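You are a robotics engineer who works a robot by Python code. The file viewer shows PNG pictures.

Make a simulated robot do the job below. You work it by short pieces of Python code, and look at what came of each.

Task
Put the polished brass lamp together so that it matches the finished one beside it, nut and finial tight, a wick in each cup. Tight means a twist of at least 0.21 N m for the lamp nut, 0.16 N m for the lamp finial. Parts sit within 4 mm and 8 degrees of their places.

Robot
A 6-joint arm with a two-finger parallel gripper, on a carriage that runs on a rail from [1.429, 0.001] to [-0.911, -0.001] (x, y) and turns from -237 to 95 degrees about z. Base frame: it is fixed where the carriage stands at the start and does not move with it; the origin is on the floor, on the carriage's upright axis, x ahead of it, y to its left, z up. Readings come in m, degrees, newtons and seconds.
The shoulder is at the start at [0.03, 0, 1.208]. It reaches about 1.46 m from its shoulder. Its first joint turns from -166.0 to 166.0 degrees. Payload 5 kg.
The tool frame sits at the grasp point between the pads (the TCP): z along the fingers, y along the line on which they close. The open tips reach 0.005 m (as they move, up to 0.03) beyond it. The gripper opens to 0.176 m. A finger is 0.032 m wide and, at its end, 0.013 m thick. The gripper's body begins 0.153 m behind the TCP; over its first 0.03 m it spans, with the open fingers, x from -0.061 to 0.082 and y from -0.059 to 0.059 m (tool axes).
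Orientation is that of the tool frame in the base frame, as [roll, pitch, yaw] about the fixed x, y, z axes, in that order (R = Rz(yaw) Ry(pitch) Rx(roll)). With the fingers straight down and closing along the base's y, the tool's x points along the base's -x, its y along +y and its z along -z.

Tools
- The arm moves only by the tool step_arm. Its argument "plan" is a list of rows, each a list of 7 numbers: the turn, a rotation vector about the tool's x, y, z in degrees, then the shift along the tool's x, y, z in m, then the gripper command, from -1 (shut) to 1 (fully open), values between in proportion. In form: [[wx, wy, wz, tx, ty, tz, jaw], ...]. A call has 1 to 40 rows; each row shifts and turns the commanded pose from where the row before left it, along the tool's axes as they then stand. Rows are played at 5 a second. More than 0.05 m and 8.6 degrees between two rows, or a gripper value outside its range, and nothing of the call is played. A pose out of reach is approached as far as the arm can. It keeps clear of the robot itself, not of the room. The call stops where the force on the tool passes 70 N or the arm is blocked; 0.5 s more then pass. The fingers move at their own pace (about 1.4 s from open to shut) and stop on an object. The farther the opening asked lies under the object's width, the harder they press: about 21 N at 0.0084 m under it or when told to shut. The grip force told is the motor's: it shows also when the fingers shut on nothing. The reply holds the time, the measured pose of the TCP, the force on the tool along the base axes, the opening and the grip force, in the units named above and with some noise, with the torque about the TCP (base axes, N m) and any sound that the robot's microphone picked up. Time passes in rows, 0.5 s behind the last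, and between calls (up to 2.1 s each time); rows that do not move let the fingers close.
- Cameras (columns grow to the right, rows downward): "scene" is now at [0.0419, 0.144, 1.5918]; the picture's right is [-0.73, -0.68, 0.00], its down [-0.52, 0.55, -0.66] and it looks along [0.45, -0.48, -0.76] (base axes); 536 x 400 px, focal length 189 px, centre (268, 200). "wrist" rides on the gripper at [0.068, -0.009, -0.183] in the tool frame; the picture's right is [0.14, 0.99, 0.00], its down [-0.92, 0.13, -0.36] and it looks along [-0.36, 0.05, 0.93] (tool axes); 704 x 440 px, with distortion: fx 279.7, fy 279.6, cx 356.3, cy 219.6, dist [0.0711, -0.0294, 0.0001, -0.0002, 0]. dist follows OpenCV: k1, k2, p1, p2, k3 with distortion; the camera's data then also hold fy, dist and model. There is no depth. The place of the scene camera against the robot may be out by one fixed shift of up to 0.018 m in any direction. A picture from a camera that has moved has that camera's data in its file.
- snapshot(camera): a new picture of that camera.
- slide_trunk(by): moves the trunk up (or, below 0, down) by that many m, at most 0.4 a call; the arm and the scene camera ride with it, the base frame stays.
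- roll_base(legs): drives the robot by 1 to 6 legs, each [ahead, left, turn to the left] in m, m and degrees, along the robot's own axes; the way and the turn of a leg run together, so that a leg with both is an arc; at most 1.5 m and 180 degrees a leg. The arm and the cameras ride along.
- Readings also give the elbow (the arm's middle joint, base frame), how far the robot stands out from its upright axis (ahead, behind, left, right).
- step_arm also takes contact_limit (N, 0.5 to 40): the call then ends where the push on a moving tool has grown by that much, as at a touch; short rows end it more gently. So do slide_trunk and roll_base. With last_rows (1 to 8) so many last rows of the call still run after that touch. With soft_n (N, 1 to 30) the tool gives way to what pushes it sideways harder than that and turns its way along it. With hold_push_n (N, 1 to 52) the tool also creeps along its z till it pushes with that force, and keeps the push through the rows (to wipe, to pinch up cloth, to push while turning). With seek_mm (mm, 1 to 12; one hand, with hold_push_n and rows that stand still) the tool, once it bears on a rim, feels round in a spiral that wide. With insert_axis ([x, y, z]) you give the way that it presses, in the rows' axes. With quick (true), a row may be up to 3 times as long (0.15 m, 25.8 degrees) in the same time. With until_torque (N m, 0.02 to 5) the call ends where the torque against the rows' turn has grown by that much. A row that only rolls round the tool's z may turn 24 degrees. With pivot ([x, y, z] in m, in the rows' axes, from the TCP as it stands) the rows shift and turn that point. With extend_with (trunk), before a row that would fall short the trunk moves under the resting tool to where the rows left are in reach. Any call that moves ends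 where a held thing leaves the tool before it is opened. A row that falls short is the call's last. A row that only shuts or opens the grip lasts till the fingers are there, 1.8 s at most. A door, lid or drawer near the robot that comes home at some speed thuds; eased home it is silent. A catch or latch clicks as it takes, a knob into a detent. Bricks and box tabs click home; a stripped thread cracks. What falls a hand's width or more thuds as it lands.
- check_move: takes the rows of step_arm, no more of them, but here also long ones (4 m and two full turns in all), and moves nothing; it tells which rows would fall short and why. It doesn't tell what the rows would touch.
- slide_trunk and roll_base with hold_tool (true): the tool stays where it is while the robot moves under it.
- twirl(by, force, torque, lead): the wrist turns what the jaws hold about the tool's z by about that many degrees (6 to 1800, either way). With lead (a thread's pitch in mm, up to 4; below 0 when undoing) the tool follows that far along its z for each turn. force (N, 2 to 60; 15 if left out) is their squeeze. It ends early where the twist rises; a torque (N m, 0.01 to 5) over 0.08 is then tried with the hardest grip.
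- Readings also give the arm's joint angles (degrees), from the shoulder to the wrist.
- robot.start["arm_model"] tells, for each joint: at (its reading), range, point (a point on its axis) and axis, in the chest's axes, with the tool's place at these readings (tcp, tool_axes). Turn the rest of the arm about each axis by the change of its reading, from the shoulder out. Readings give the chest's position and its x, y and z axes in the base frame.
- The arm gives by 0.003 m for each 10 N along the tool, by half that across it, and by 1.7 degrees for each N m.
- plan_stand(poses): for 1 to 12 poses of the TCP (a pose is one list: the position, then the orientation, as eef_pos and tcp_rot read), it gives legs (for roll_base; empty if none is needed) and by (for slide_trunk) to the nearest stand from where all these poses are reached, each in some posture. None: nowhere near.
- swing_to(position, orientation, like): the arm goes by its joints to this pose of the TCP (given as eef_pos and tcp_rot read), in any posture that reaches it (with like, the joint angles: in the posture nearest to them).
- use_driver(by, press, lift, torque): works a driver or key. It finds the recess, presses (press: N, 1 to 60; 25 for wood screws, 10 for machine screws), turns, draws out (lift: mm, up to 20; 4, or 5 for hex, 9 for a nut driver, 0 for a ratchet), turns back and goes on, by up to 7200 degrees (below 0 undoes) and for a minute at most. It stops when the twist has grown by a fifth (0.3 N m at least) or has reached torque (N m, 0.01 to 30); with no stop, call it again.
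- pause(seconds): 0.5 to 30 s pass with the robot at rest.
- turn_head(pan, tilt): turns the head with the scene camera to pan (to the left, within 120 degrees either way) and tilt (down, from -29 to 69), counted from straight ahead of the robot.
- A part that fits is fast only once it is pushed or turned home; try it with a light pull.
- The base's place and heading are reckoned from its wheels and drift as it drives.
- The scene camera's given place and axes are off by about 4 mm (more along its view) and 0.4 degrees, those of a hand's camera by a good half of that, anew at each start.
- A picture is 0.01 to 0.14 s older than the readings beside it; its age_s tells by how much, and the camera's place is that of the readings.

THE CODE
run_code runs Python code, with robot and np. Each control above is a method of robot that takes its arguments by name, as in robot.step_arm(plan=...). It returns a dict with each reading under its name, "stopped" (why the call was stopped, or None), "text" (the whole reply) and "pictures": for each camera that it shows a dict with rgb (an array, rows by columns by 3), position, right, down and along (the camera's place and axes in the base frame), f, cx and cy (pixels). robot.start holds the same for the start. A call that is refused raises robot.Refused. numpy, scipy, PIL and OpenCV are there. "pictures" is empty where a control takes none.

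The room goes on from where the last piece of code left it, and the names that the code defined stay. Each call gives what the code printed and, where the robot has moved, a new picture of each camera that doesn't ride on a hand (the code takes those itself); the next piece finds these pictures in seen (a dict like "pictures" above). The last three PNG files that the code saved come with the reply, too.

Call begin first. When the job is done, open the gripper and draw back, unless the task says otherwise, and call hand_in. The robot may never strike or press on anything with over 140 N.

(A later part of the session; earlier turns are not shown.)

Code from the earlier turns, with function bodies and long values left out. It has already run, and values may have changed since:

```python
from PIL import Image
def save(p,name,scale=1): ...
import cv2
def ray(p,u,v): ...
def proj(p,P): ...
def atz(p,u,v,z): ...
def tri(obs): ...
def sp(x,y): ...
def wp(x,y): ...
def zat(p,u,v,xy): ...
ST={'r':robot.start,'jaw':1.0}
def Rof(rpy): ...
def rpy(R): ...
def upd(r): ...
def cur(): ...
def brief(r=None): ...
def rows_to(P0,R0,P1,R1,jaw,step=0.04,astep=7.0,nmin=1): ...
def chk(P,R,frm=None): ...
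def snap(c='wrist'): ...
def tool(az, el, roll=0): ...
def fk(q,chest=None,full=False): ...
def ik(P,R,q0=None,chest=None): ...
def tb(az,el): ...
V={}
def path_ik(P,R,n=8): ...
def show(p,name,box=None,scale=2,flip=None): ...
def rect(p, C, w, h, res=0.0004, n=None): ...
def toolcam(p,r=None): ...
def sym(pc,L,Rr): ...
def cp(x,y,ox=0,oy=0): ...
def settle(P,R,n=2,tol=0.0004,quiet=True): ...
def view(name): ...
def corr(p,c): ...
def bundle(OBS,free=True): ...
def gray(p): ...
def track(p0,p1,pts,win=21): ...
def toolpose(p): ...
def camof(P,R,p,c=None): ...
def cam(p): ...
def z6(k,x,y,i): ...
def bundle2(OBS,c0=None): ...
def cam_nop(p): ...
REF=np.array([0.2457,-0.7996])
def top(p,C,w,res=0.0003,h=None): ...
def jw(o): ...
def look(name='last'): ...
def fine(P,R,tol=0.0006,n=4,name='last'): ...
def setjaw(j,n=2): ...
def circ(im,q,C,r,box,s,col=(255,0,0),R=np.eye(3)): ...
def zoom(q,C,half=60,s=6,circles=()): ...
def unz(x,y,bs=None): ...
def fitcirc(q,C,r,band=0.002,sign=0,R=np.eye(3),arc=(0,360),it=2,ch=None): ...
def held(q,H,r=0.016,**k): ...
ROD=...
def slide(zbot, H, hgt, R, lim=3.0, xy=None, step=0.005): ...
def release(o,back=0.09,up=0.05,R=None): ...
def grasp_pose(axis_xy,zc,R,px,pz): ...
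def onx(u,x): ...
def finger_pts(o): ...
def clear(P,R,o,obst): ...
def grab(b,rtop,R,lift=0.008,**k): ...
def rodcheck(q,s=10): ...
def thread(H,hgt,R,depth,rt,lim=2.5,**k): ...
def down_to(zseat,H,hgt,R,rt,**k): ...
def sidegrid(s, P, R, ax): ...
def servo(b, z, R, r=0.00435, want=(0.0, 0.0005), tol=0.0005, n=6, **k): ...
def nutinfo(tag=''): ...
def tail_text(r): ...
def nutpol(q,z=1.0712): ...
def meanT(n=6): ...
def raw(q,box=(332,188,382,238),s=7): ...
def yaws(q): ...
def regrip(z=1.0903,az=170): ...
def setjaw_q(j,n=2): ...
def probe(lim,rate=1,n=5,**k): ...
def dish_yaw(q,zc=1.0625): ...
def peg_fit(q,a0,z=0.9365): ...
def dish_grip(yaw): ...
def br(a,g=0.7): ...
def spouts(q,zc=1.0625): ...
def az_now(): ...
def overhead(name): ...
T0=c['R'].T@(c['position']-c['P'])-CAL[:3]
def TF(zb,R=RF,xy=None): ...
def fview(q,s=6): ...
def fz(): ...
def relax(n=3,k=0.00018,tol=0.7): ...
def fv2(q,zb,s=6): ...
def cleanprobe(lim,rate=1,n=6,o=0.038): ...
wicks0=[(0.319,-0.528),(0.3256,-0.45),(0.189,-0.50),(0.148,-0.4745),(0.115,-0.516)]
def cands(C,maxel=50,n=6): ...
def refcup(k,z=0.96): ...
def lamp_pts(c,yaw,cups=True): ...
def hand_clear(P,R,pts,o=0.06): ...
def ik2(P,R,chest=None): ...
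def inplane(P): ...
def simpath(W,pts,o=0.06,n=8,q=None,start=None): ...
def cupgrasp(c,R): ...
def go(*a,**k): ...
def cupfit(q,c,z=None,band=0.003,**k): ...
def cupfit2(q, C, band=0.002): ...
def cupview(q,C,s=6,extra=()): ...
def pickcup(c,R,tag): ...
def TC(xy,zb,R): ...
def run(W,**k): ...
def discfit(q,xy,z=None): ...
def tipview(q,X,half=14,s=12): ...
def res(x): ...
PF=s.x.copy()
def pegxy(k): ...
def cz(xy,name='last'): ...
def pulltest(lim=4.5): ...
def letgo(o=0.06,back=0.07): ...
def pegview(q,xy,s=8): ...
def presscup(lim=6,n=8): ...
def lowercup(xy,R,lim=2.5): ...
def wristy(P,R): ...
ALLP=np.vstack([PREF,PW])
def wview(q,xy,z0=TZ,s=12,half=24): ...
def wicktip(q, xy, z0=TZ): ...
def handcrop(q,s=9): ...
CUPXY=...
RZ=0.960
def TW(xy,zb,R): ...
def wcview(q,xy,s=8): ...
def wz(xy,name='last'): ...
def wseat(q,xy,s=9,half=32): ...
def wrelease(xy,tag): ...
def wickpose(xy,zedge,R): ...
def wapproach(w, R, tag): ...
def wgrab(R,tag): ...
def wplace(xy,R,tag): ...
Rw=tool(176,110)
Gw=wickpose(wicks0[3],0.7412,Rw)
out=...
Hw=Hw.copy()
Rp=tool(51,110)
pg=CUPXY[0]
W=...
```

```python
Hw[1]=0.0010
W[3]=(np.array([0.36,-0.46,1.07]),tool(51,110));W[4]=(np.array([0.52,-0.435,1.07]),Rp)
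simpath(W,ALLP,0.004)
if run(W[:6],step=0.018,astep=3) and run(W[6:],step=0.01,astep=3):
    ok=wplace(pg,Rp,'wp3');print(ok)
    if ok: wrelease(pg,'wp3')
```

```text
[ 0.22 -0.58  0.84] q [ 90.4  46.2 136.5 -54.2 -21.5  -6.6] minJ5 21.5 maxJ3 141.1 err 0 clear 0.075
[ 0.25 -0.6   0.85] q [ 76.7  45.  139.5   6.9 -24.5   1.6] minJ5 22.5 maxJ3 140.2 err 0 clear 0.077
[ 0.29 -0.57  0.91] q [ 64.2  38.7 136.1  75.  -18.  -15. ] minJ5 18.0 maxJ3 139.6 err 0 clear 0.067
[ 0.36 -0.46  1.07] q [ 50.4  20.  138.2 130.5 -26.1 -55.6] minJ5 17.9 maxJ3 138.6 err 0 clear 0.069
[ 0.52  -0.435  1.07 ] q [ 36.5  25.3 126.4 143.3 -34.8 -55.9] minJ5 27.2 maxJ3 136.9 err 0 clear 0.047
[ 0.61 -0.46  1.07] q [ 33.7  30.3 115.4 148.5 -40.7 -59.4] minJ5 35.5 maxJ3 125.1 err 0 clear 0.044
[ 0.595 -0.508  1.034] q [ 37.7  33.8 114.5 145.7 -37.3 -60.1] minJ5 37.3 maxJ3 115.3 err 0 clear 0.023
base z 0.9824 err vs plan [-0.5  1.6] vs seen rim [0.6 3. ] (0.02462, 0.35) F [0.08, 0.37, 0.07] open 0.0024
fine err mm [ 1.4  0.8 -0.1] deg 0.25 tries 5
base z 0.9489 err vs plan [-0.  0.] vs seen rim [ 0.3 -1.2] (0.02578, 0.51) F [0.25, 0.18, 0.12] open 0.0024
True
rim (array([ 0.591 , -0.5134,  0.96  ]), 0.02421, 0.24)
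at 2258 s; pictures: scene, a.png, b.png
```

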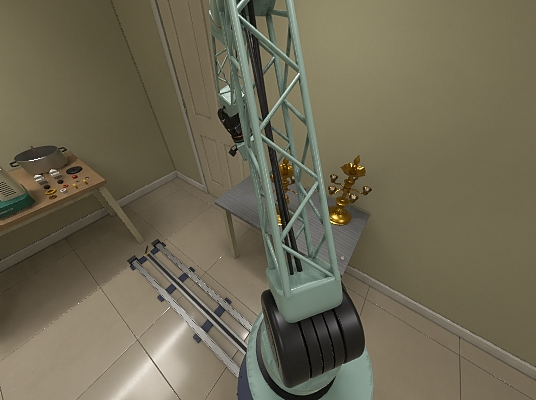

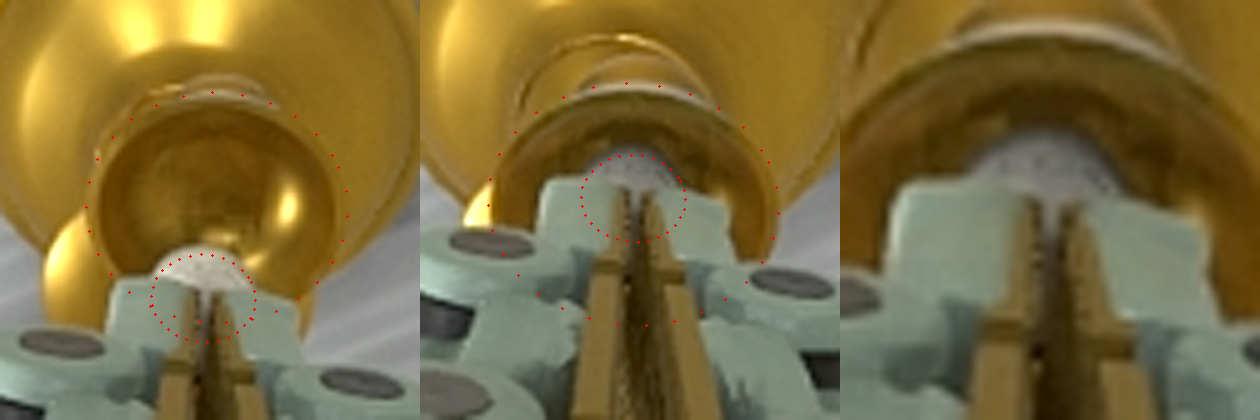

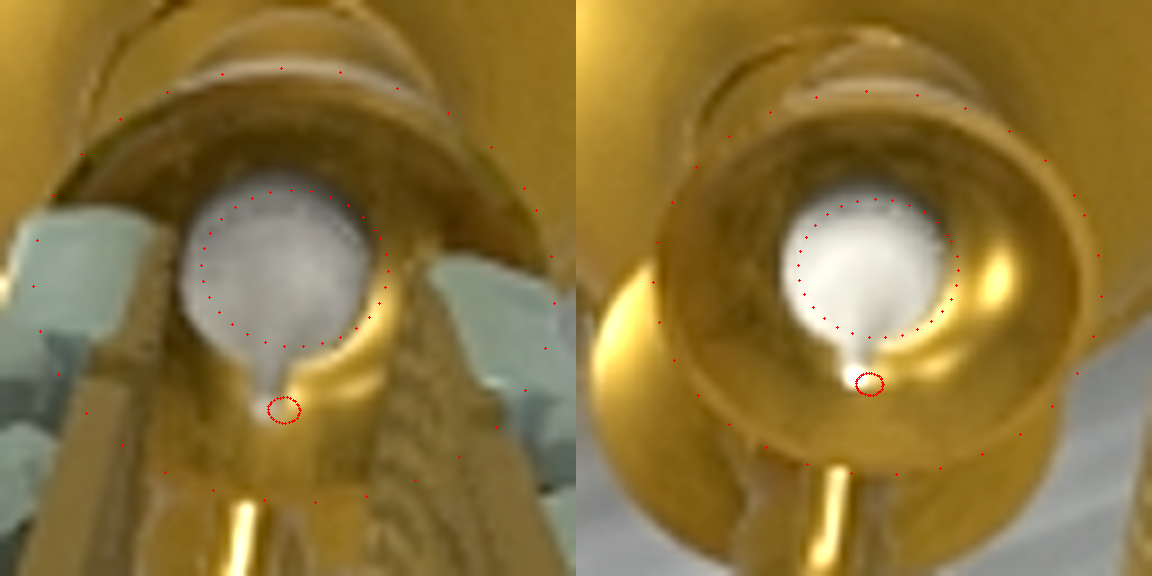

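```python
Rw=tool(25,110);Gw=wickpose((0.1125,-0.515),0.7412,Rw)
W=[(np.array([0.61,-0.45,1.07]),Rp),(np.array([0.52,-0.41,1.07]),Rp),(np.array([0.34,-0.47,1.06]),tool(48,110)),(np.array([0.15,-0.51,0.91]),tool(28,110)),(Gw-Rw[:,2]*0.05,Rw)]
simpath(W,ALLP,0.05)
if run(W): out=wapproach((0.113,-0.515),Rw,'w4')
```

```text
[ 0.61 -0.45  1.07] q [ 32.9  30.  116.1 148.5 -40.5 -58.5] minJ5 38.7 maxJ3 116.1 err 0 clear 0.038
[ 0.52 -0.41  1.07] q [ 34.5  24.5 128.2 143.1 -34.6 -53.5] minJ5 34.6 maxJ3 128.2 err 0 clear 0.055
[ 0.34 -0.47  1.06] q [ 52.9  21.1 138.4 128.6 -25.4 -53. ] minJ5 25.4 maxJ3 138.4 err 0 clear 0.048
[ 0.15 -0.51  0.91] q [ 74.6  37.8 142.9  75.5 -20.2   2.1] minJ5 19.6 maxJ3 143.1 err 0 clear 0.103
[ 0.133 -0.505  0.818] q [ 76.3  49.  142.6  52.7 -24.9  28. ] minJ5 20.6 maxJ3 143.1 err 0 clear 0.138
wick [ 0.1145 -0.5161] [ 0.1141 -0.5164]
H [ 3.3  1.5 22.3] dz 0.8
at 2272 s; pictures: scene, b.png
```

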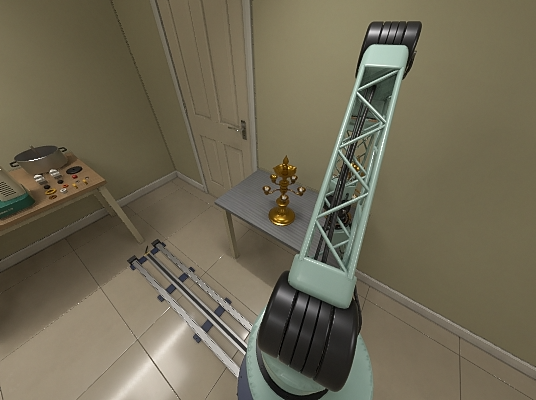

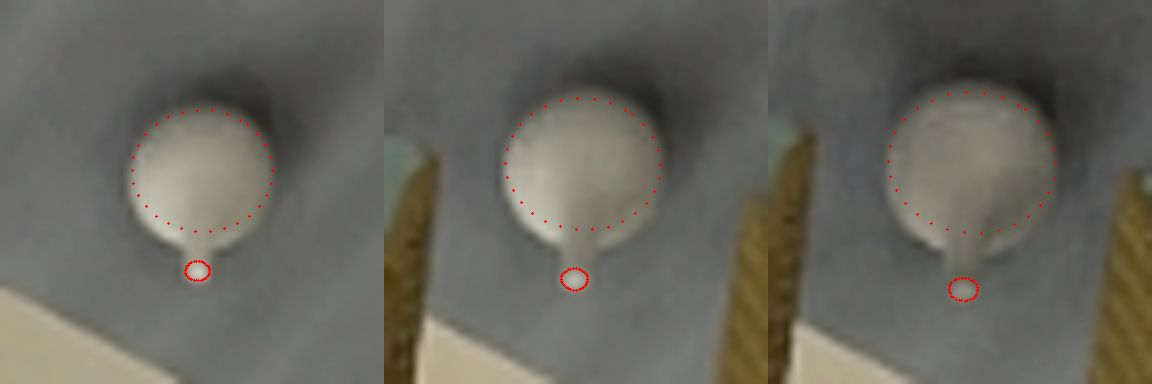

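```python
w,Hw,upw=out;Hw=Hw.copy()
wgrab(Rw,'w4')
Rp=tool(8,110);pg=CUPXY[4]
W=[(np.array([0.17,-0.52,0.92]),tool(30,110)),(np.array([0.36,-0.46,1.07]),tool(48,110)),(np.array([0.52,-0.435,1.08]),tool(45,110)),(np.array([0.69,-0.46,1.08]),tool(30,110)),(np.array([0.69,-0.61,1.06]),tool(15,110)),(TW(pg,0.980,Rp),Rp)]
simpath(W,ALLP,0.004)
```

```text
opening 0.0023 14.4
[ 0.17 -0.52  0.92] q [ 72.7  36.8 141.5  82.1 -19.7  -5.1] minJ5 19.7 maxJ3 142.1 err 0 clear 0.129
[ 0.36 -0.46  1.07] q [ 50.3  20.3 137.5 132.4 -27.3 -54.5] minJ5 19.5 maxJ3 141.9 err 0 clear 0.101
[ 0.52  -0.435  1.08 ] q [ 36.6  25.2 124.6 146.7 -38.1 -53.8] minJ5 28.6 maxJ3 136.1 err 0 clear 0.046
[ 0.69 -0.46  1.08] q [ 31.2  36.3 100.4 158.6 -55.1 -47. ] minJ5 40.1 maxJ3 121.8 err 0 clear 0.044
[ 0.69 -0.61  1.06] q [ 40.7  45.5  83.2 161.7 -64.1 -45.8] minJ5 56.0 maxJ3 98.6 err 0 clear 0.063
[ 0.626 -0.622  1.031] q [ 44.6  44.9  88.7 161.7 -60.1 -41.5] minJ5 60.1 maxJ3 88.7 err 0 clear 0.016
at 2278 s; pictures: scene, a.png
```

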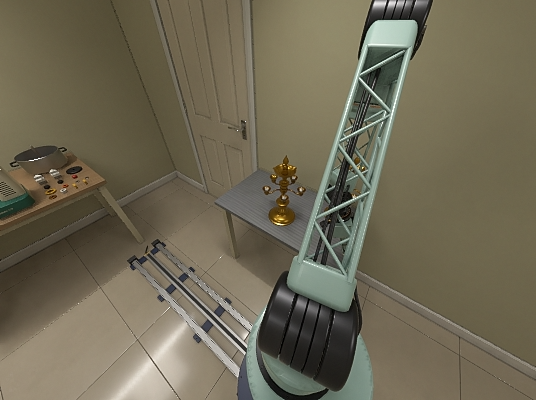

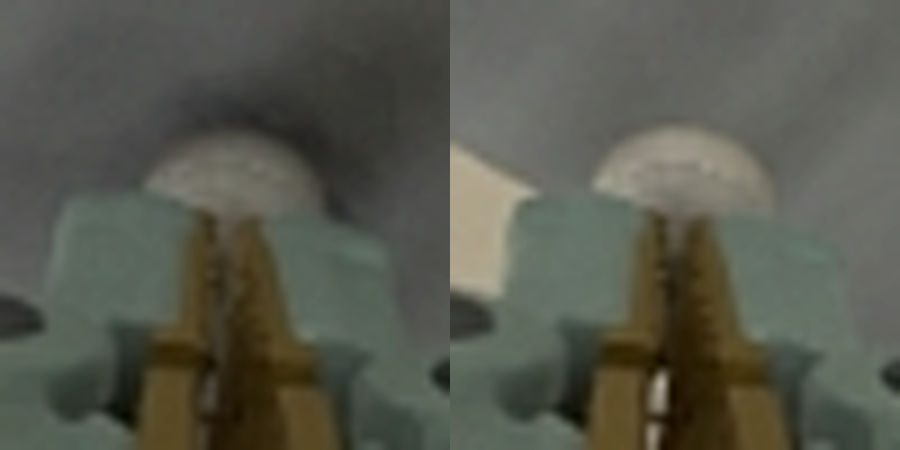

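```python
Hw[1]=0.0016
if run(W[:5],step=0.018,astep=3) and run(W[5:],step=0.01,astep=3):
    ok=wplace(pg,Rp,'wp4');print(ok)
    if ok: wrelease(pg,'wp4')
```

```text
base z 0.9786 err vs plan [ 0.2 -0.4] vs seen rim [1.  0.3] (0.02425, 0.14) F [-0.34, -0.11, 0.56] open 0.0023
fine err mm [-0.6  0.9 -1.8] deg 0.3 tries 5
base z 0.9473 err vs plan [-0.2 -0.2] vs seen rim [-0.3 -0.4] (0.02411, 0.2) F [-0.02, 0.81, -0.03] open 0.0023
True
rim (array([ 0.6208, -0.6246,  0.96  ]), 0.02419, 0.09)
at 2307 s; pictures: scene, a.png, b.png
```

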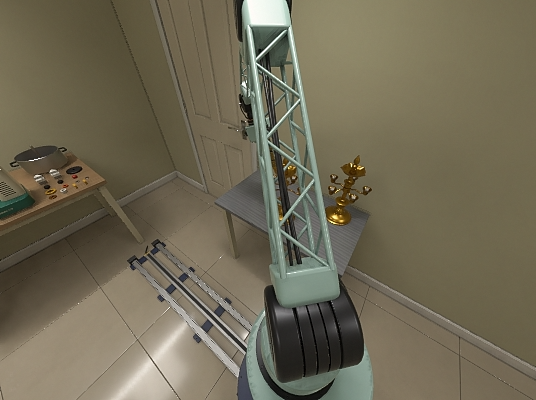

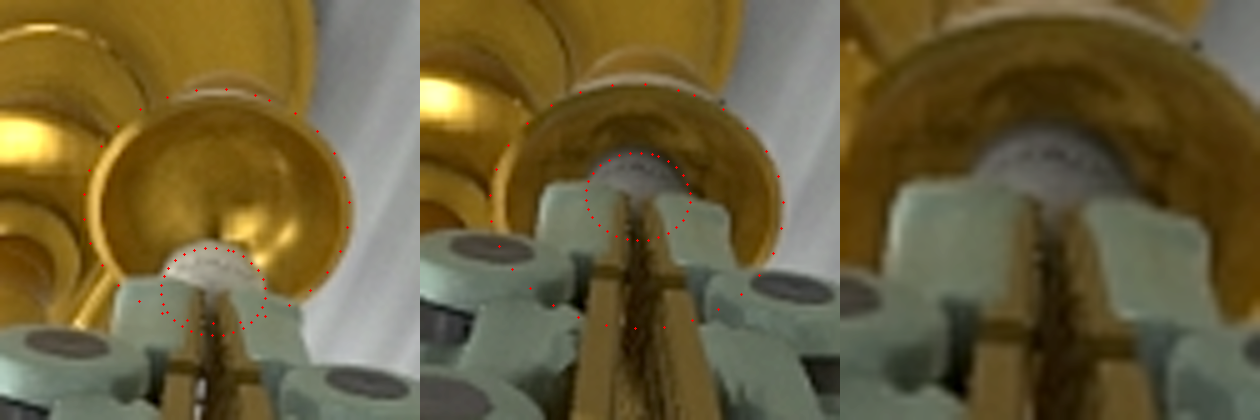

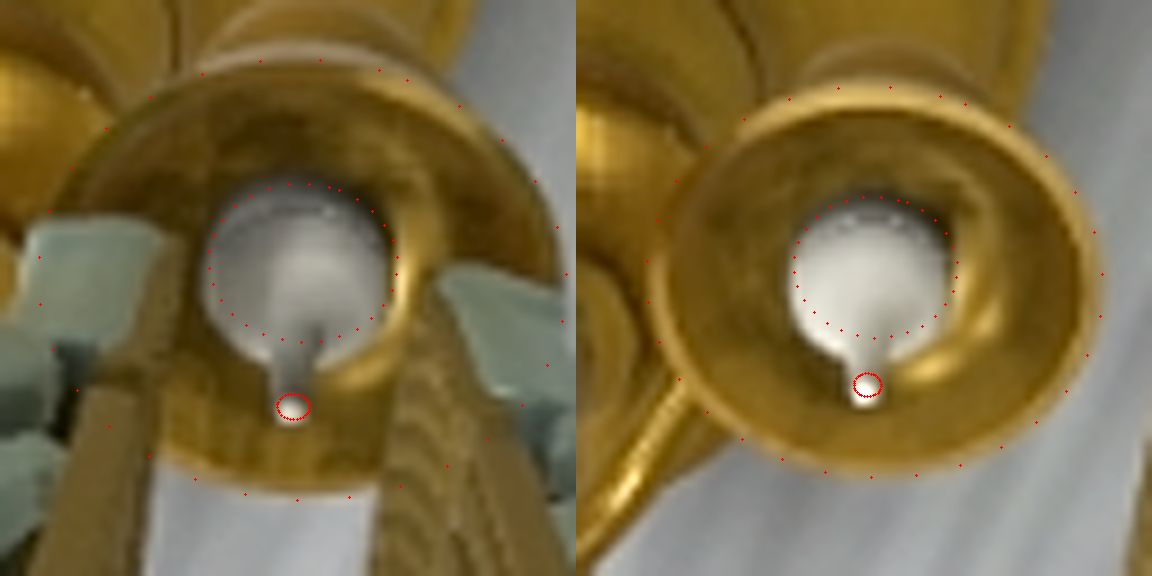

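```python
Rs=tool(72,158);Cs=np.array([0.63,-0.22,1.04]);Ps=Cs-Rs@T0
W=[(np.array([0.69,-0.61,1.07]),tool(15,110)),(np.array([0.69,-0.46,1.10]),tool(30,110)),(np.array([0.64,-0.38,1.12]),tool(60,125)),(Ps+[0,0,0.04],tool(70,145)),(Ps,Rs)]
simpath(W,ALLP,0.176)
ok=run(W[:2])
if ok:
    setjaw_q(1,2);ok=run(W[2:])
if ok:
    upd(robot.pause(seconds=0.5));q=look('fin1');show(q,'a.png',scale=1.6,flip=True)
    Image.fromarray(np.hstack([br(rect(q,[*ROD[:2],0.94],0.27,0.45,0.0005)),br(rect(q,[*REF[:2],0.94],0.27,0.45,0.0005))])).save('b.png')
```

```text
[ 0.69 -0.61  1.07] q [ 40.7  45.   82.9 161.8 -64.9 -46. ] minJ5 61.7 maxJ3 86.8 err 0 clear 0.029
[ 0.69 -0.46  1.1 ] q [ 31.2  35.2  99.7 159.  -56.9 -47.8] minJ5 56.9 maxJ3 99.7 err 0 clear 0.059
[ 0.64 -0.38  1.12] q [ 19.3  28.3 117.9 134.  -51.6 -44.2] minJ5 51.6 maxJ3 117.9 err 0 clear 0.112
[ 0.578 -0.409  1.074] q [ 15.5  35.4 131.  103.6 -57.2 -16.2] minJ5 51.6 maxJ3 131.0 err 0 clear 0.085
[ 0.578 -0.409  1.034] q [ 11.8  46.  131.9  97.1 -68.2  -2.2] minJ5 58.5 maxJ3 131.9 err 0 clear 0.067
at 2318 s; pictures: scene, a.png, b.png
```

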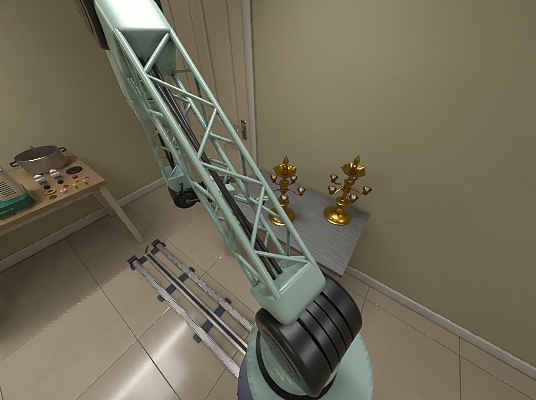

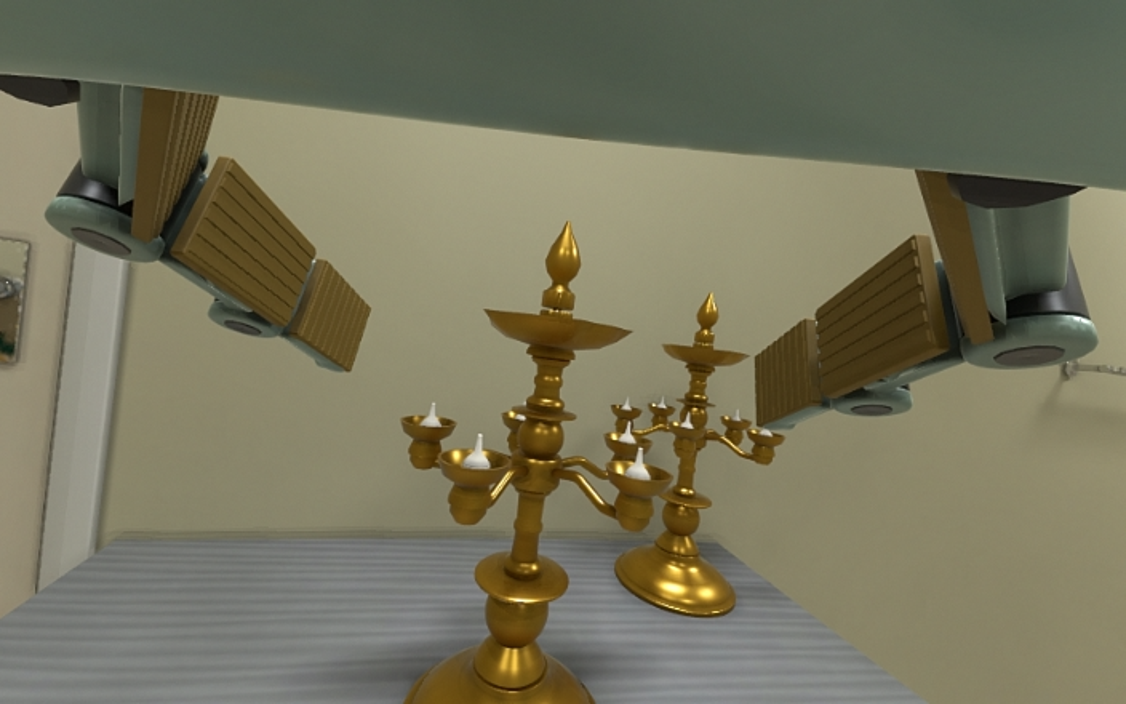

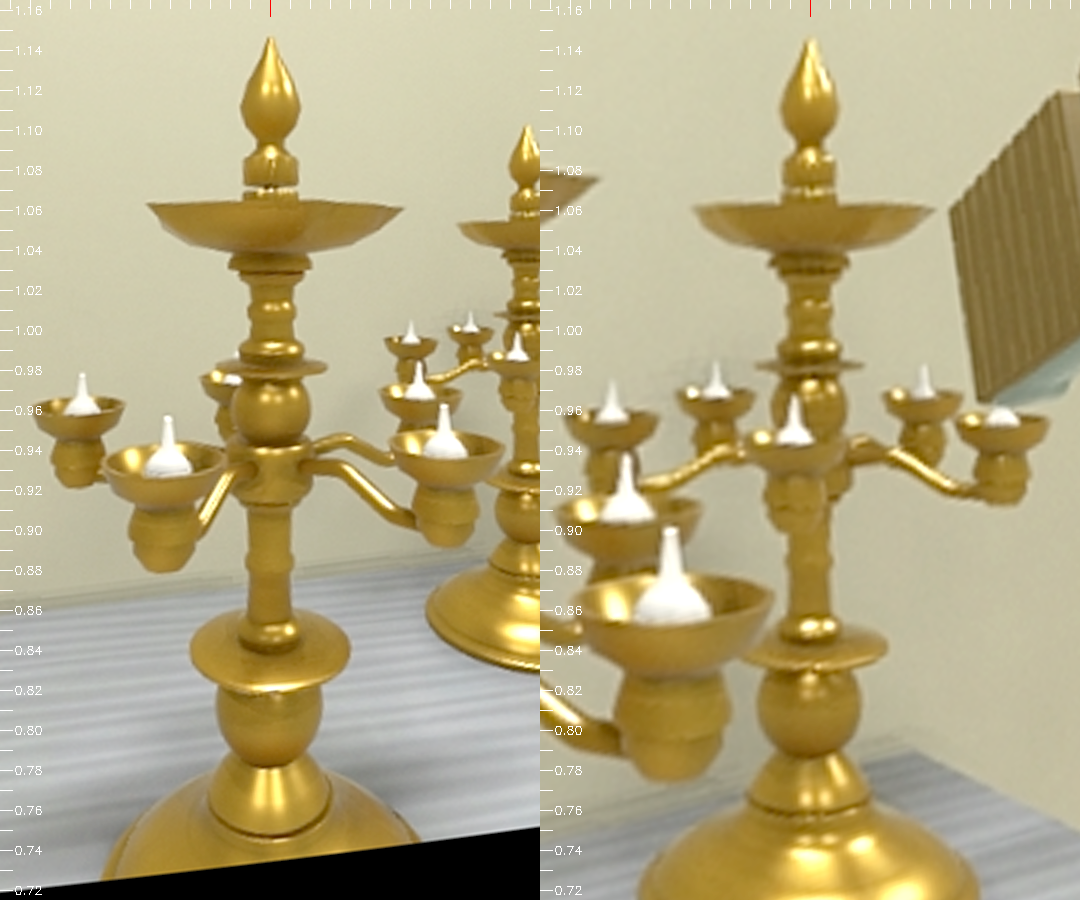

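```python
ims=[br(rect(V['fin1c'],[*ROD[:2],1.09],0.07,0.13,0.0002)),br(rect(V['fin1c'],[*REF[:2],1.09],0.07,0.13,0.0002))]
for k in ('r2c','r1c'):
    im=br(rect(V[k],[*REF[:2],1.09],0.07,0.13,0.0002));cv2.putText(im,k,(250,40),0,0.7,(255,0,0),1);ims.append(im);print(k,V[k]['position'])
Image.fromarray(np.hstack(ims)).save('a.png')
```

```text
r2c [ 0.2402 -0.3907  1.0065]
r1c [ 0.2434 -0.3948  1.1134]
at 2318 s; pictures: a.png
```

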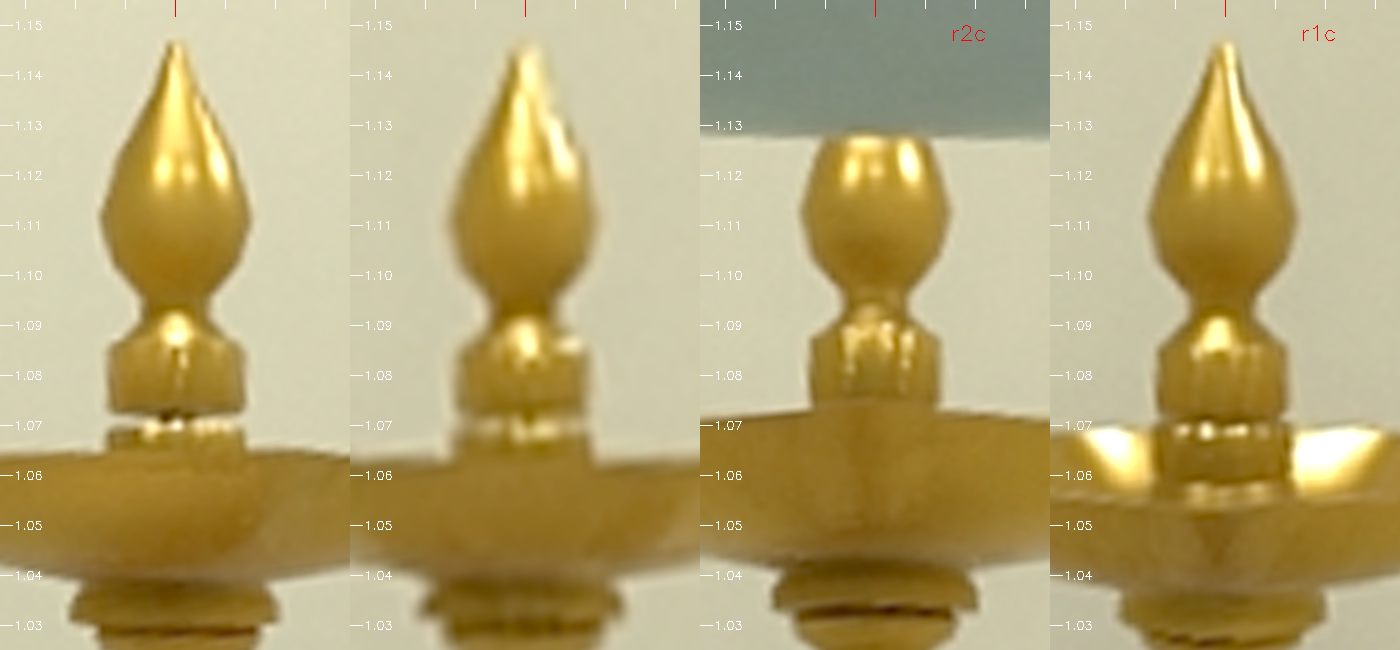

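```python
Ro=tool(60,108);Co=np.array([ROD[0]+0.155*np.cos(np.radians(60)),ROD[1]+0.155*np.sin(np.radians(60)),1.43]);Po=Co-Ro@T0;print(Po)
W=[(np.array([0.60,-0.39,1.16]),tool(68,140)),(np.array([0.59,-0.42,1.28]),tool(62,115)),(Po,Ro)]
simpath(W,ALLP,0.176)
if run(W):
    upd(robot.pause(seconds=1));q=look('fin2');print('dish',spouts(q))
    for k in range(5):
        f=cupfit(q,CUPXY[k],RZ,band=0.003);d=f[0][:2]-PF[:2];print(k,np.round(f[0][:2],4),f[1:],round(float(np.degrees(np.arctan2(d[1],d[0]))%72),1),round(float(np.linalg.norm(d)),4))
    show(q,'a.png',scale=1.6)
    Image.fromarray(np.hstack([br(top(q,[*ROD[:2],1.0625],0.16,0.0003)),br(top(V['y12c'],[*ROD[:2],1.0625],0.16,0.0003))])).save('b.png')
```

```text
[ 0.5548 -0.5646  1.2765]
[ 0.6  -0.39  1.16] q [ 15.   26.6 125.5 116.8 -58.4 -33. ] minJ5 58.4 maxJ3 131.7 err 0 clear 0.079
[ 0.59 -0.42  1.28] q [ 29.   14.2 112.4 149.7 -56.8 -73.4] minJ5 54.8 maxJ3 124.3 err 0 clear 0.149
[ 0.555 -0.565  1.276] q [ 44.6  19.1 103.3 158.6 -54.9 -92.6] minJ5 54.7 maxJ3 111.6 err 0 clear 0.103
dish 19.1
0 [ 0.5916 -0.5138] (0.0236, 0.21) 50.9 0.0972
1 [ 0.476  -0.5066] (0.02459, 0.08) 51.3 0.0989
2 [ 0.4347 -0.6145] (0.02399, 0.08) 50.8 0.0988
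3 [ 0.5247 -0.6867] (0.0243, 0.29) 50.7 0.0976
4 [ 0.6213 -0.6239] (0.02436, 0.08) 51.2 0.0974
at 2326 s; pictures: scene, a.png, b.png
```

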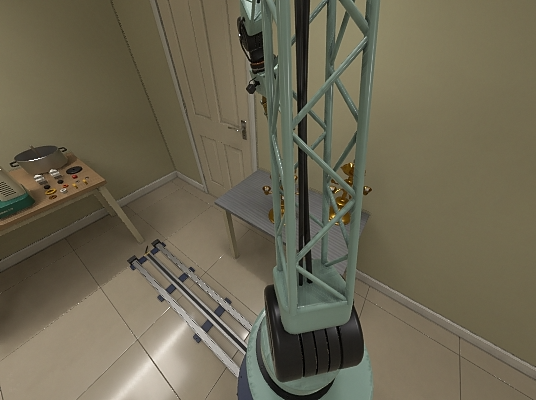

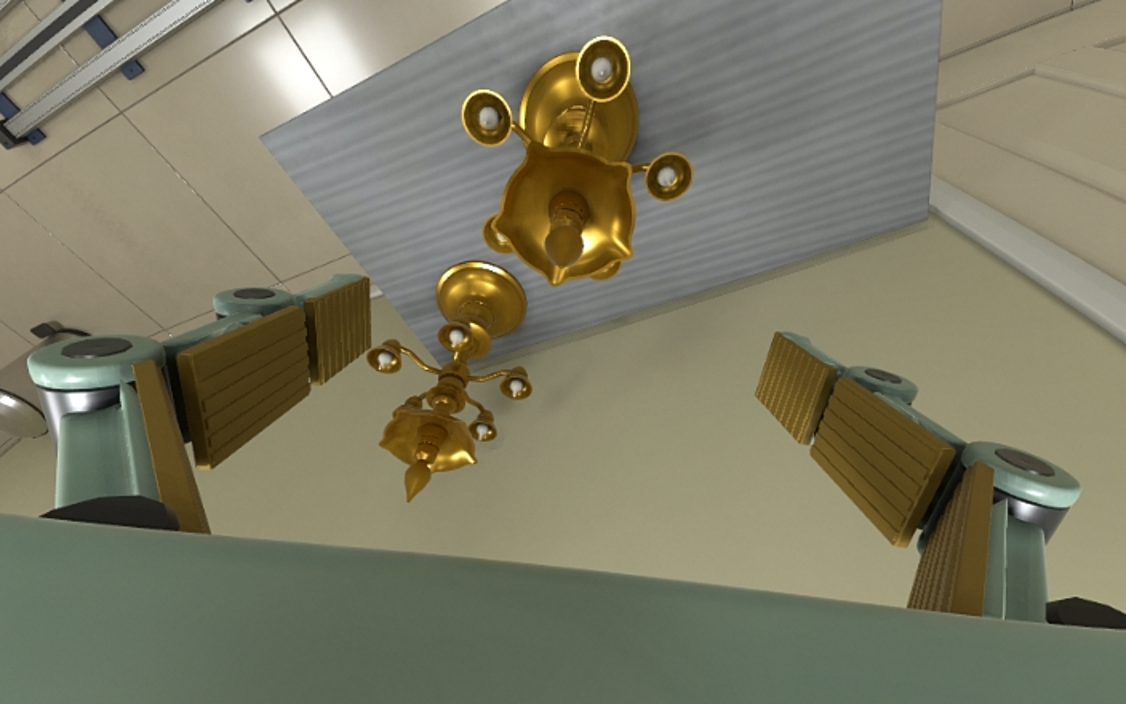

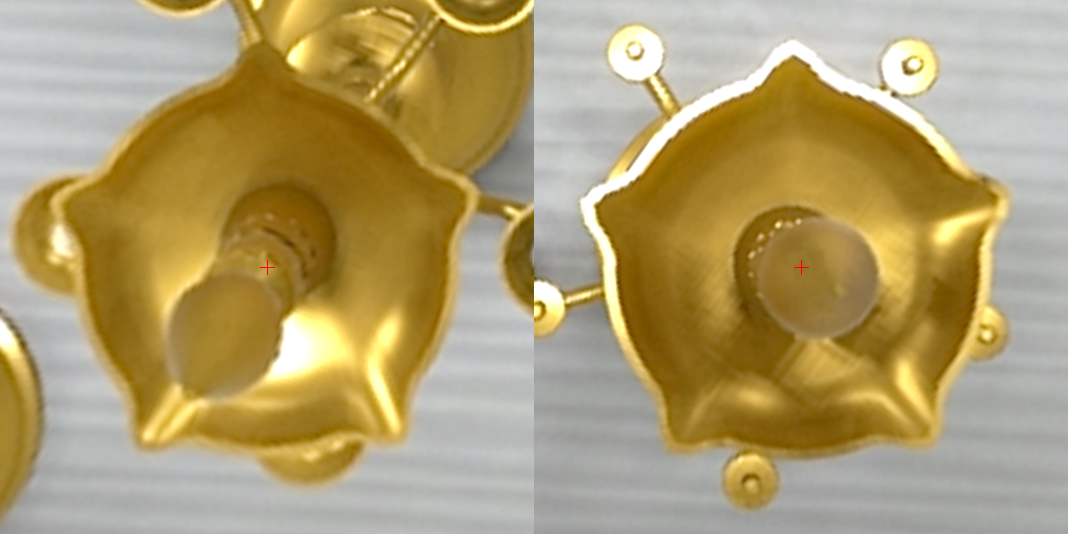

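```python
W=[(np.array([0.60,-0.40,1.30]),tool(62,118)),(np.array([0.66,-0.27,1.27]),tool(62,135))]
simpath(W,ALLP,0.176)
run(W);upd(robot.pause(seconds=2));q=look('fin3');brief(ST['r'])
show(q,'a.png',scale=1.6,flip=True)
Image.fromarray(np.hstack([br(zoom(q,[*CUPXY[k],0.962],22,6)[::-1,::-1]) for k in range(5)])).save('b.png')
```

```text
[ 0.6 -0.4  1.3] q [ 25.5  13.7 111.6 147.4 -60.5 -69.6] minJ5 55.1 maxJ3 111.6 err 0 clear 0.112
[ 0.66 -0.27  1.27] q [  5.4  21.2 112.4 137.  -73.1 -44.3] minJ5 61.6 maxJ3 113.1 err 0 clear 0.229
pos [0.6596, -0.27132, 1.27116] rot [-179.523, 44.865, 61.761] F [0.2, -0.1, 0.3] T [0.02, 0.0, 0.03] open 0.176 grip 0.1 J [6.4, 21.3, 0.0, 111.9, 137.5, -73.6, -44.8] stop None
at 2332 s; pictures: scene, a.png, b.png
```

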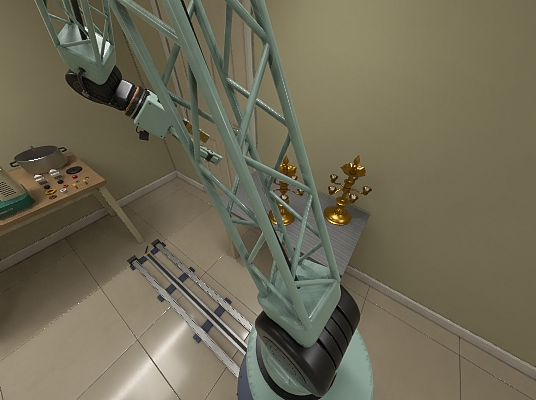

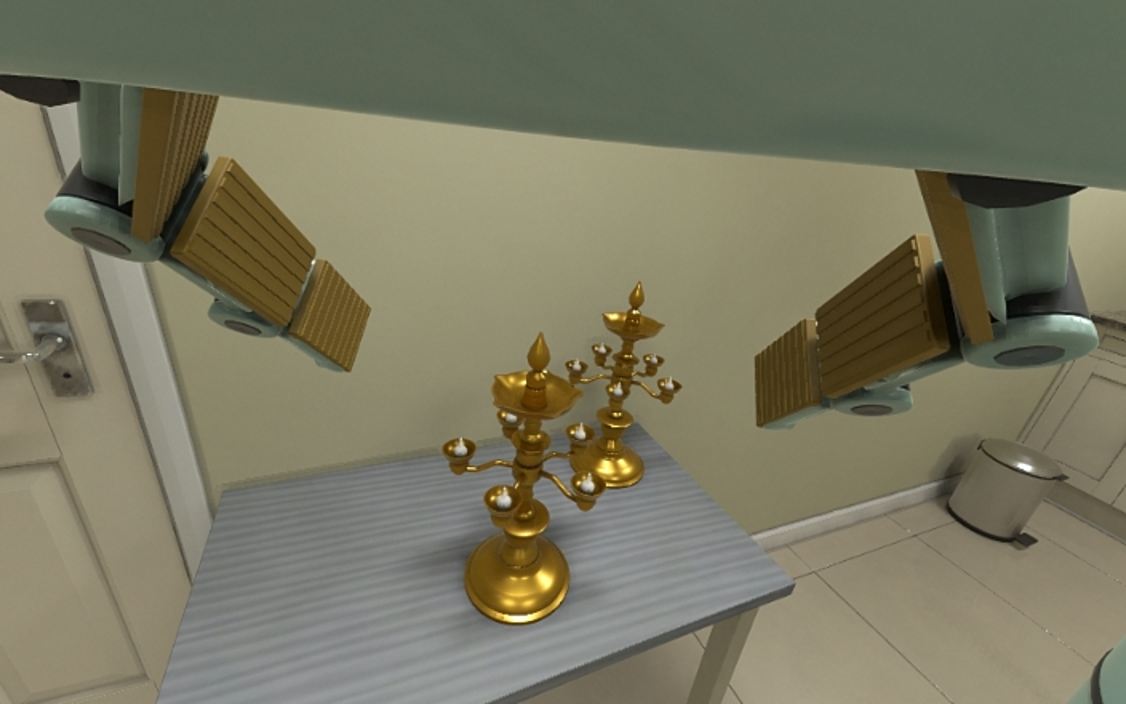

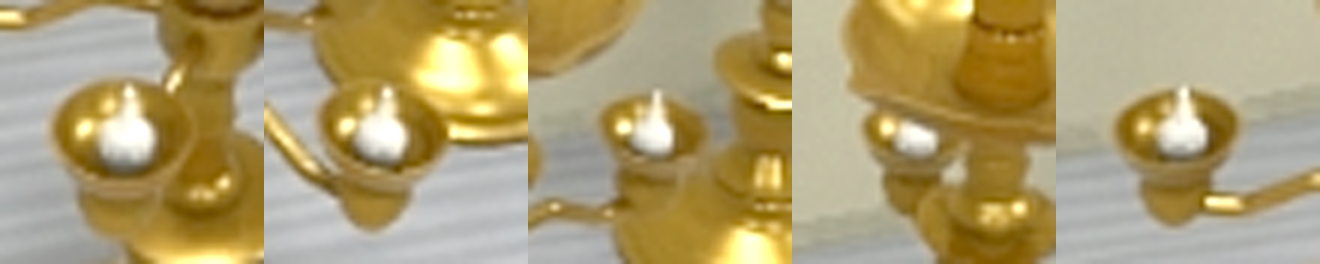

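Request:
hand_in()

```text
Handed in.
```

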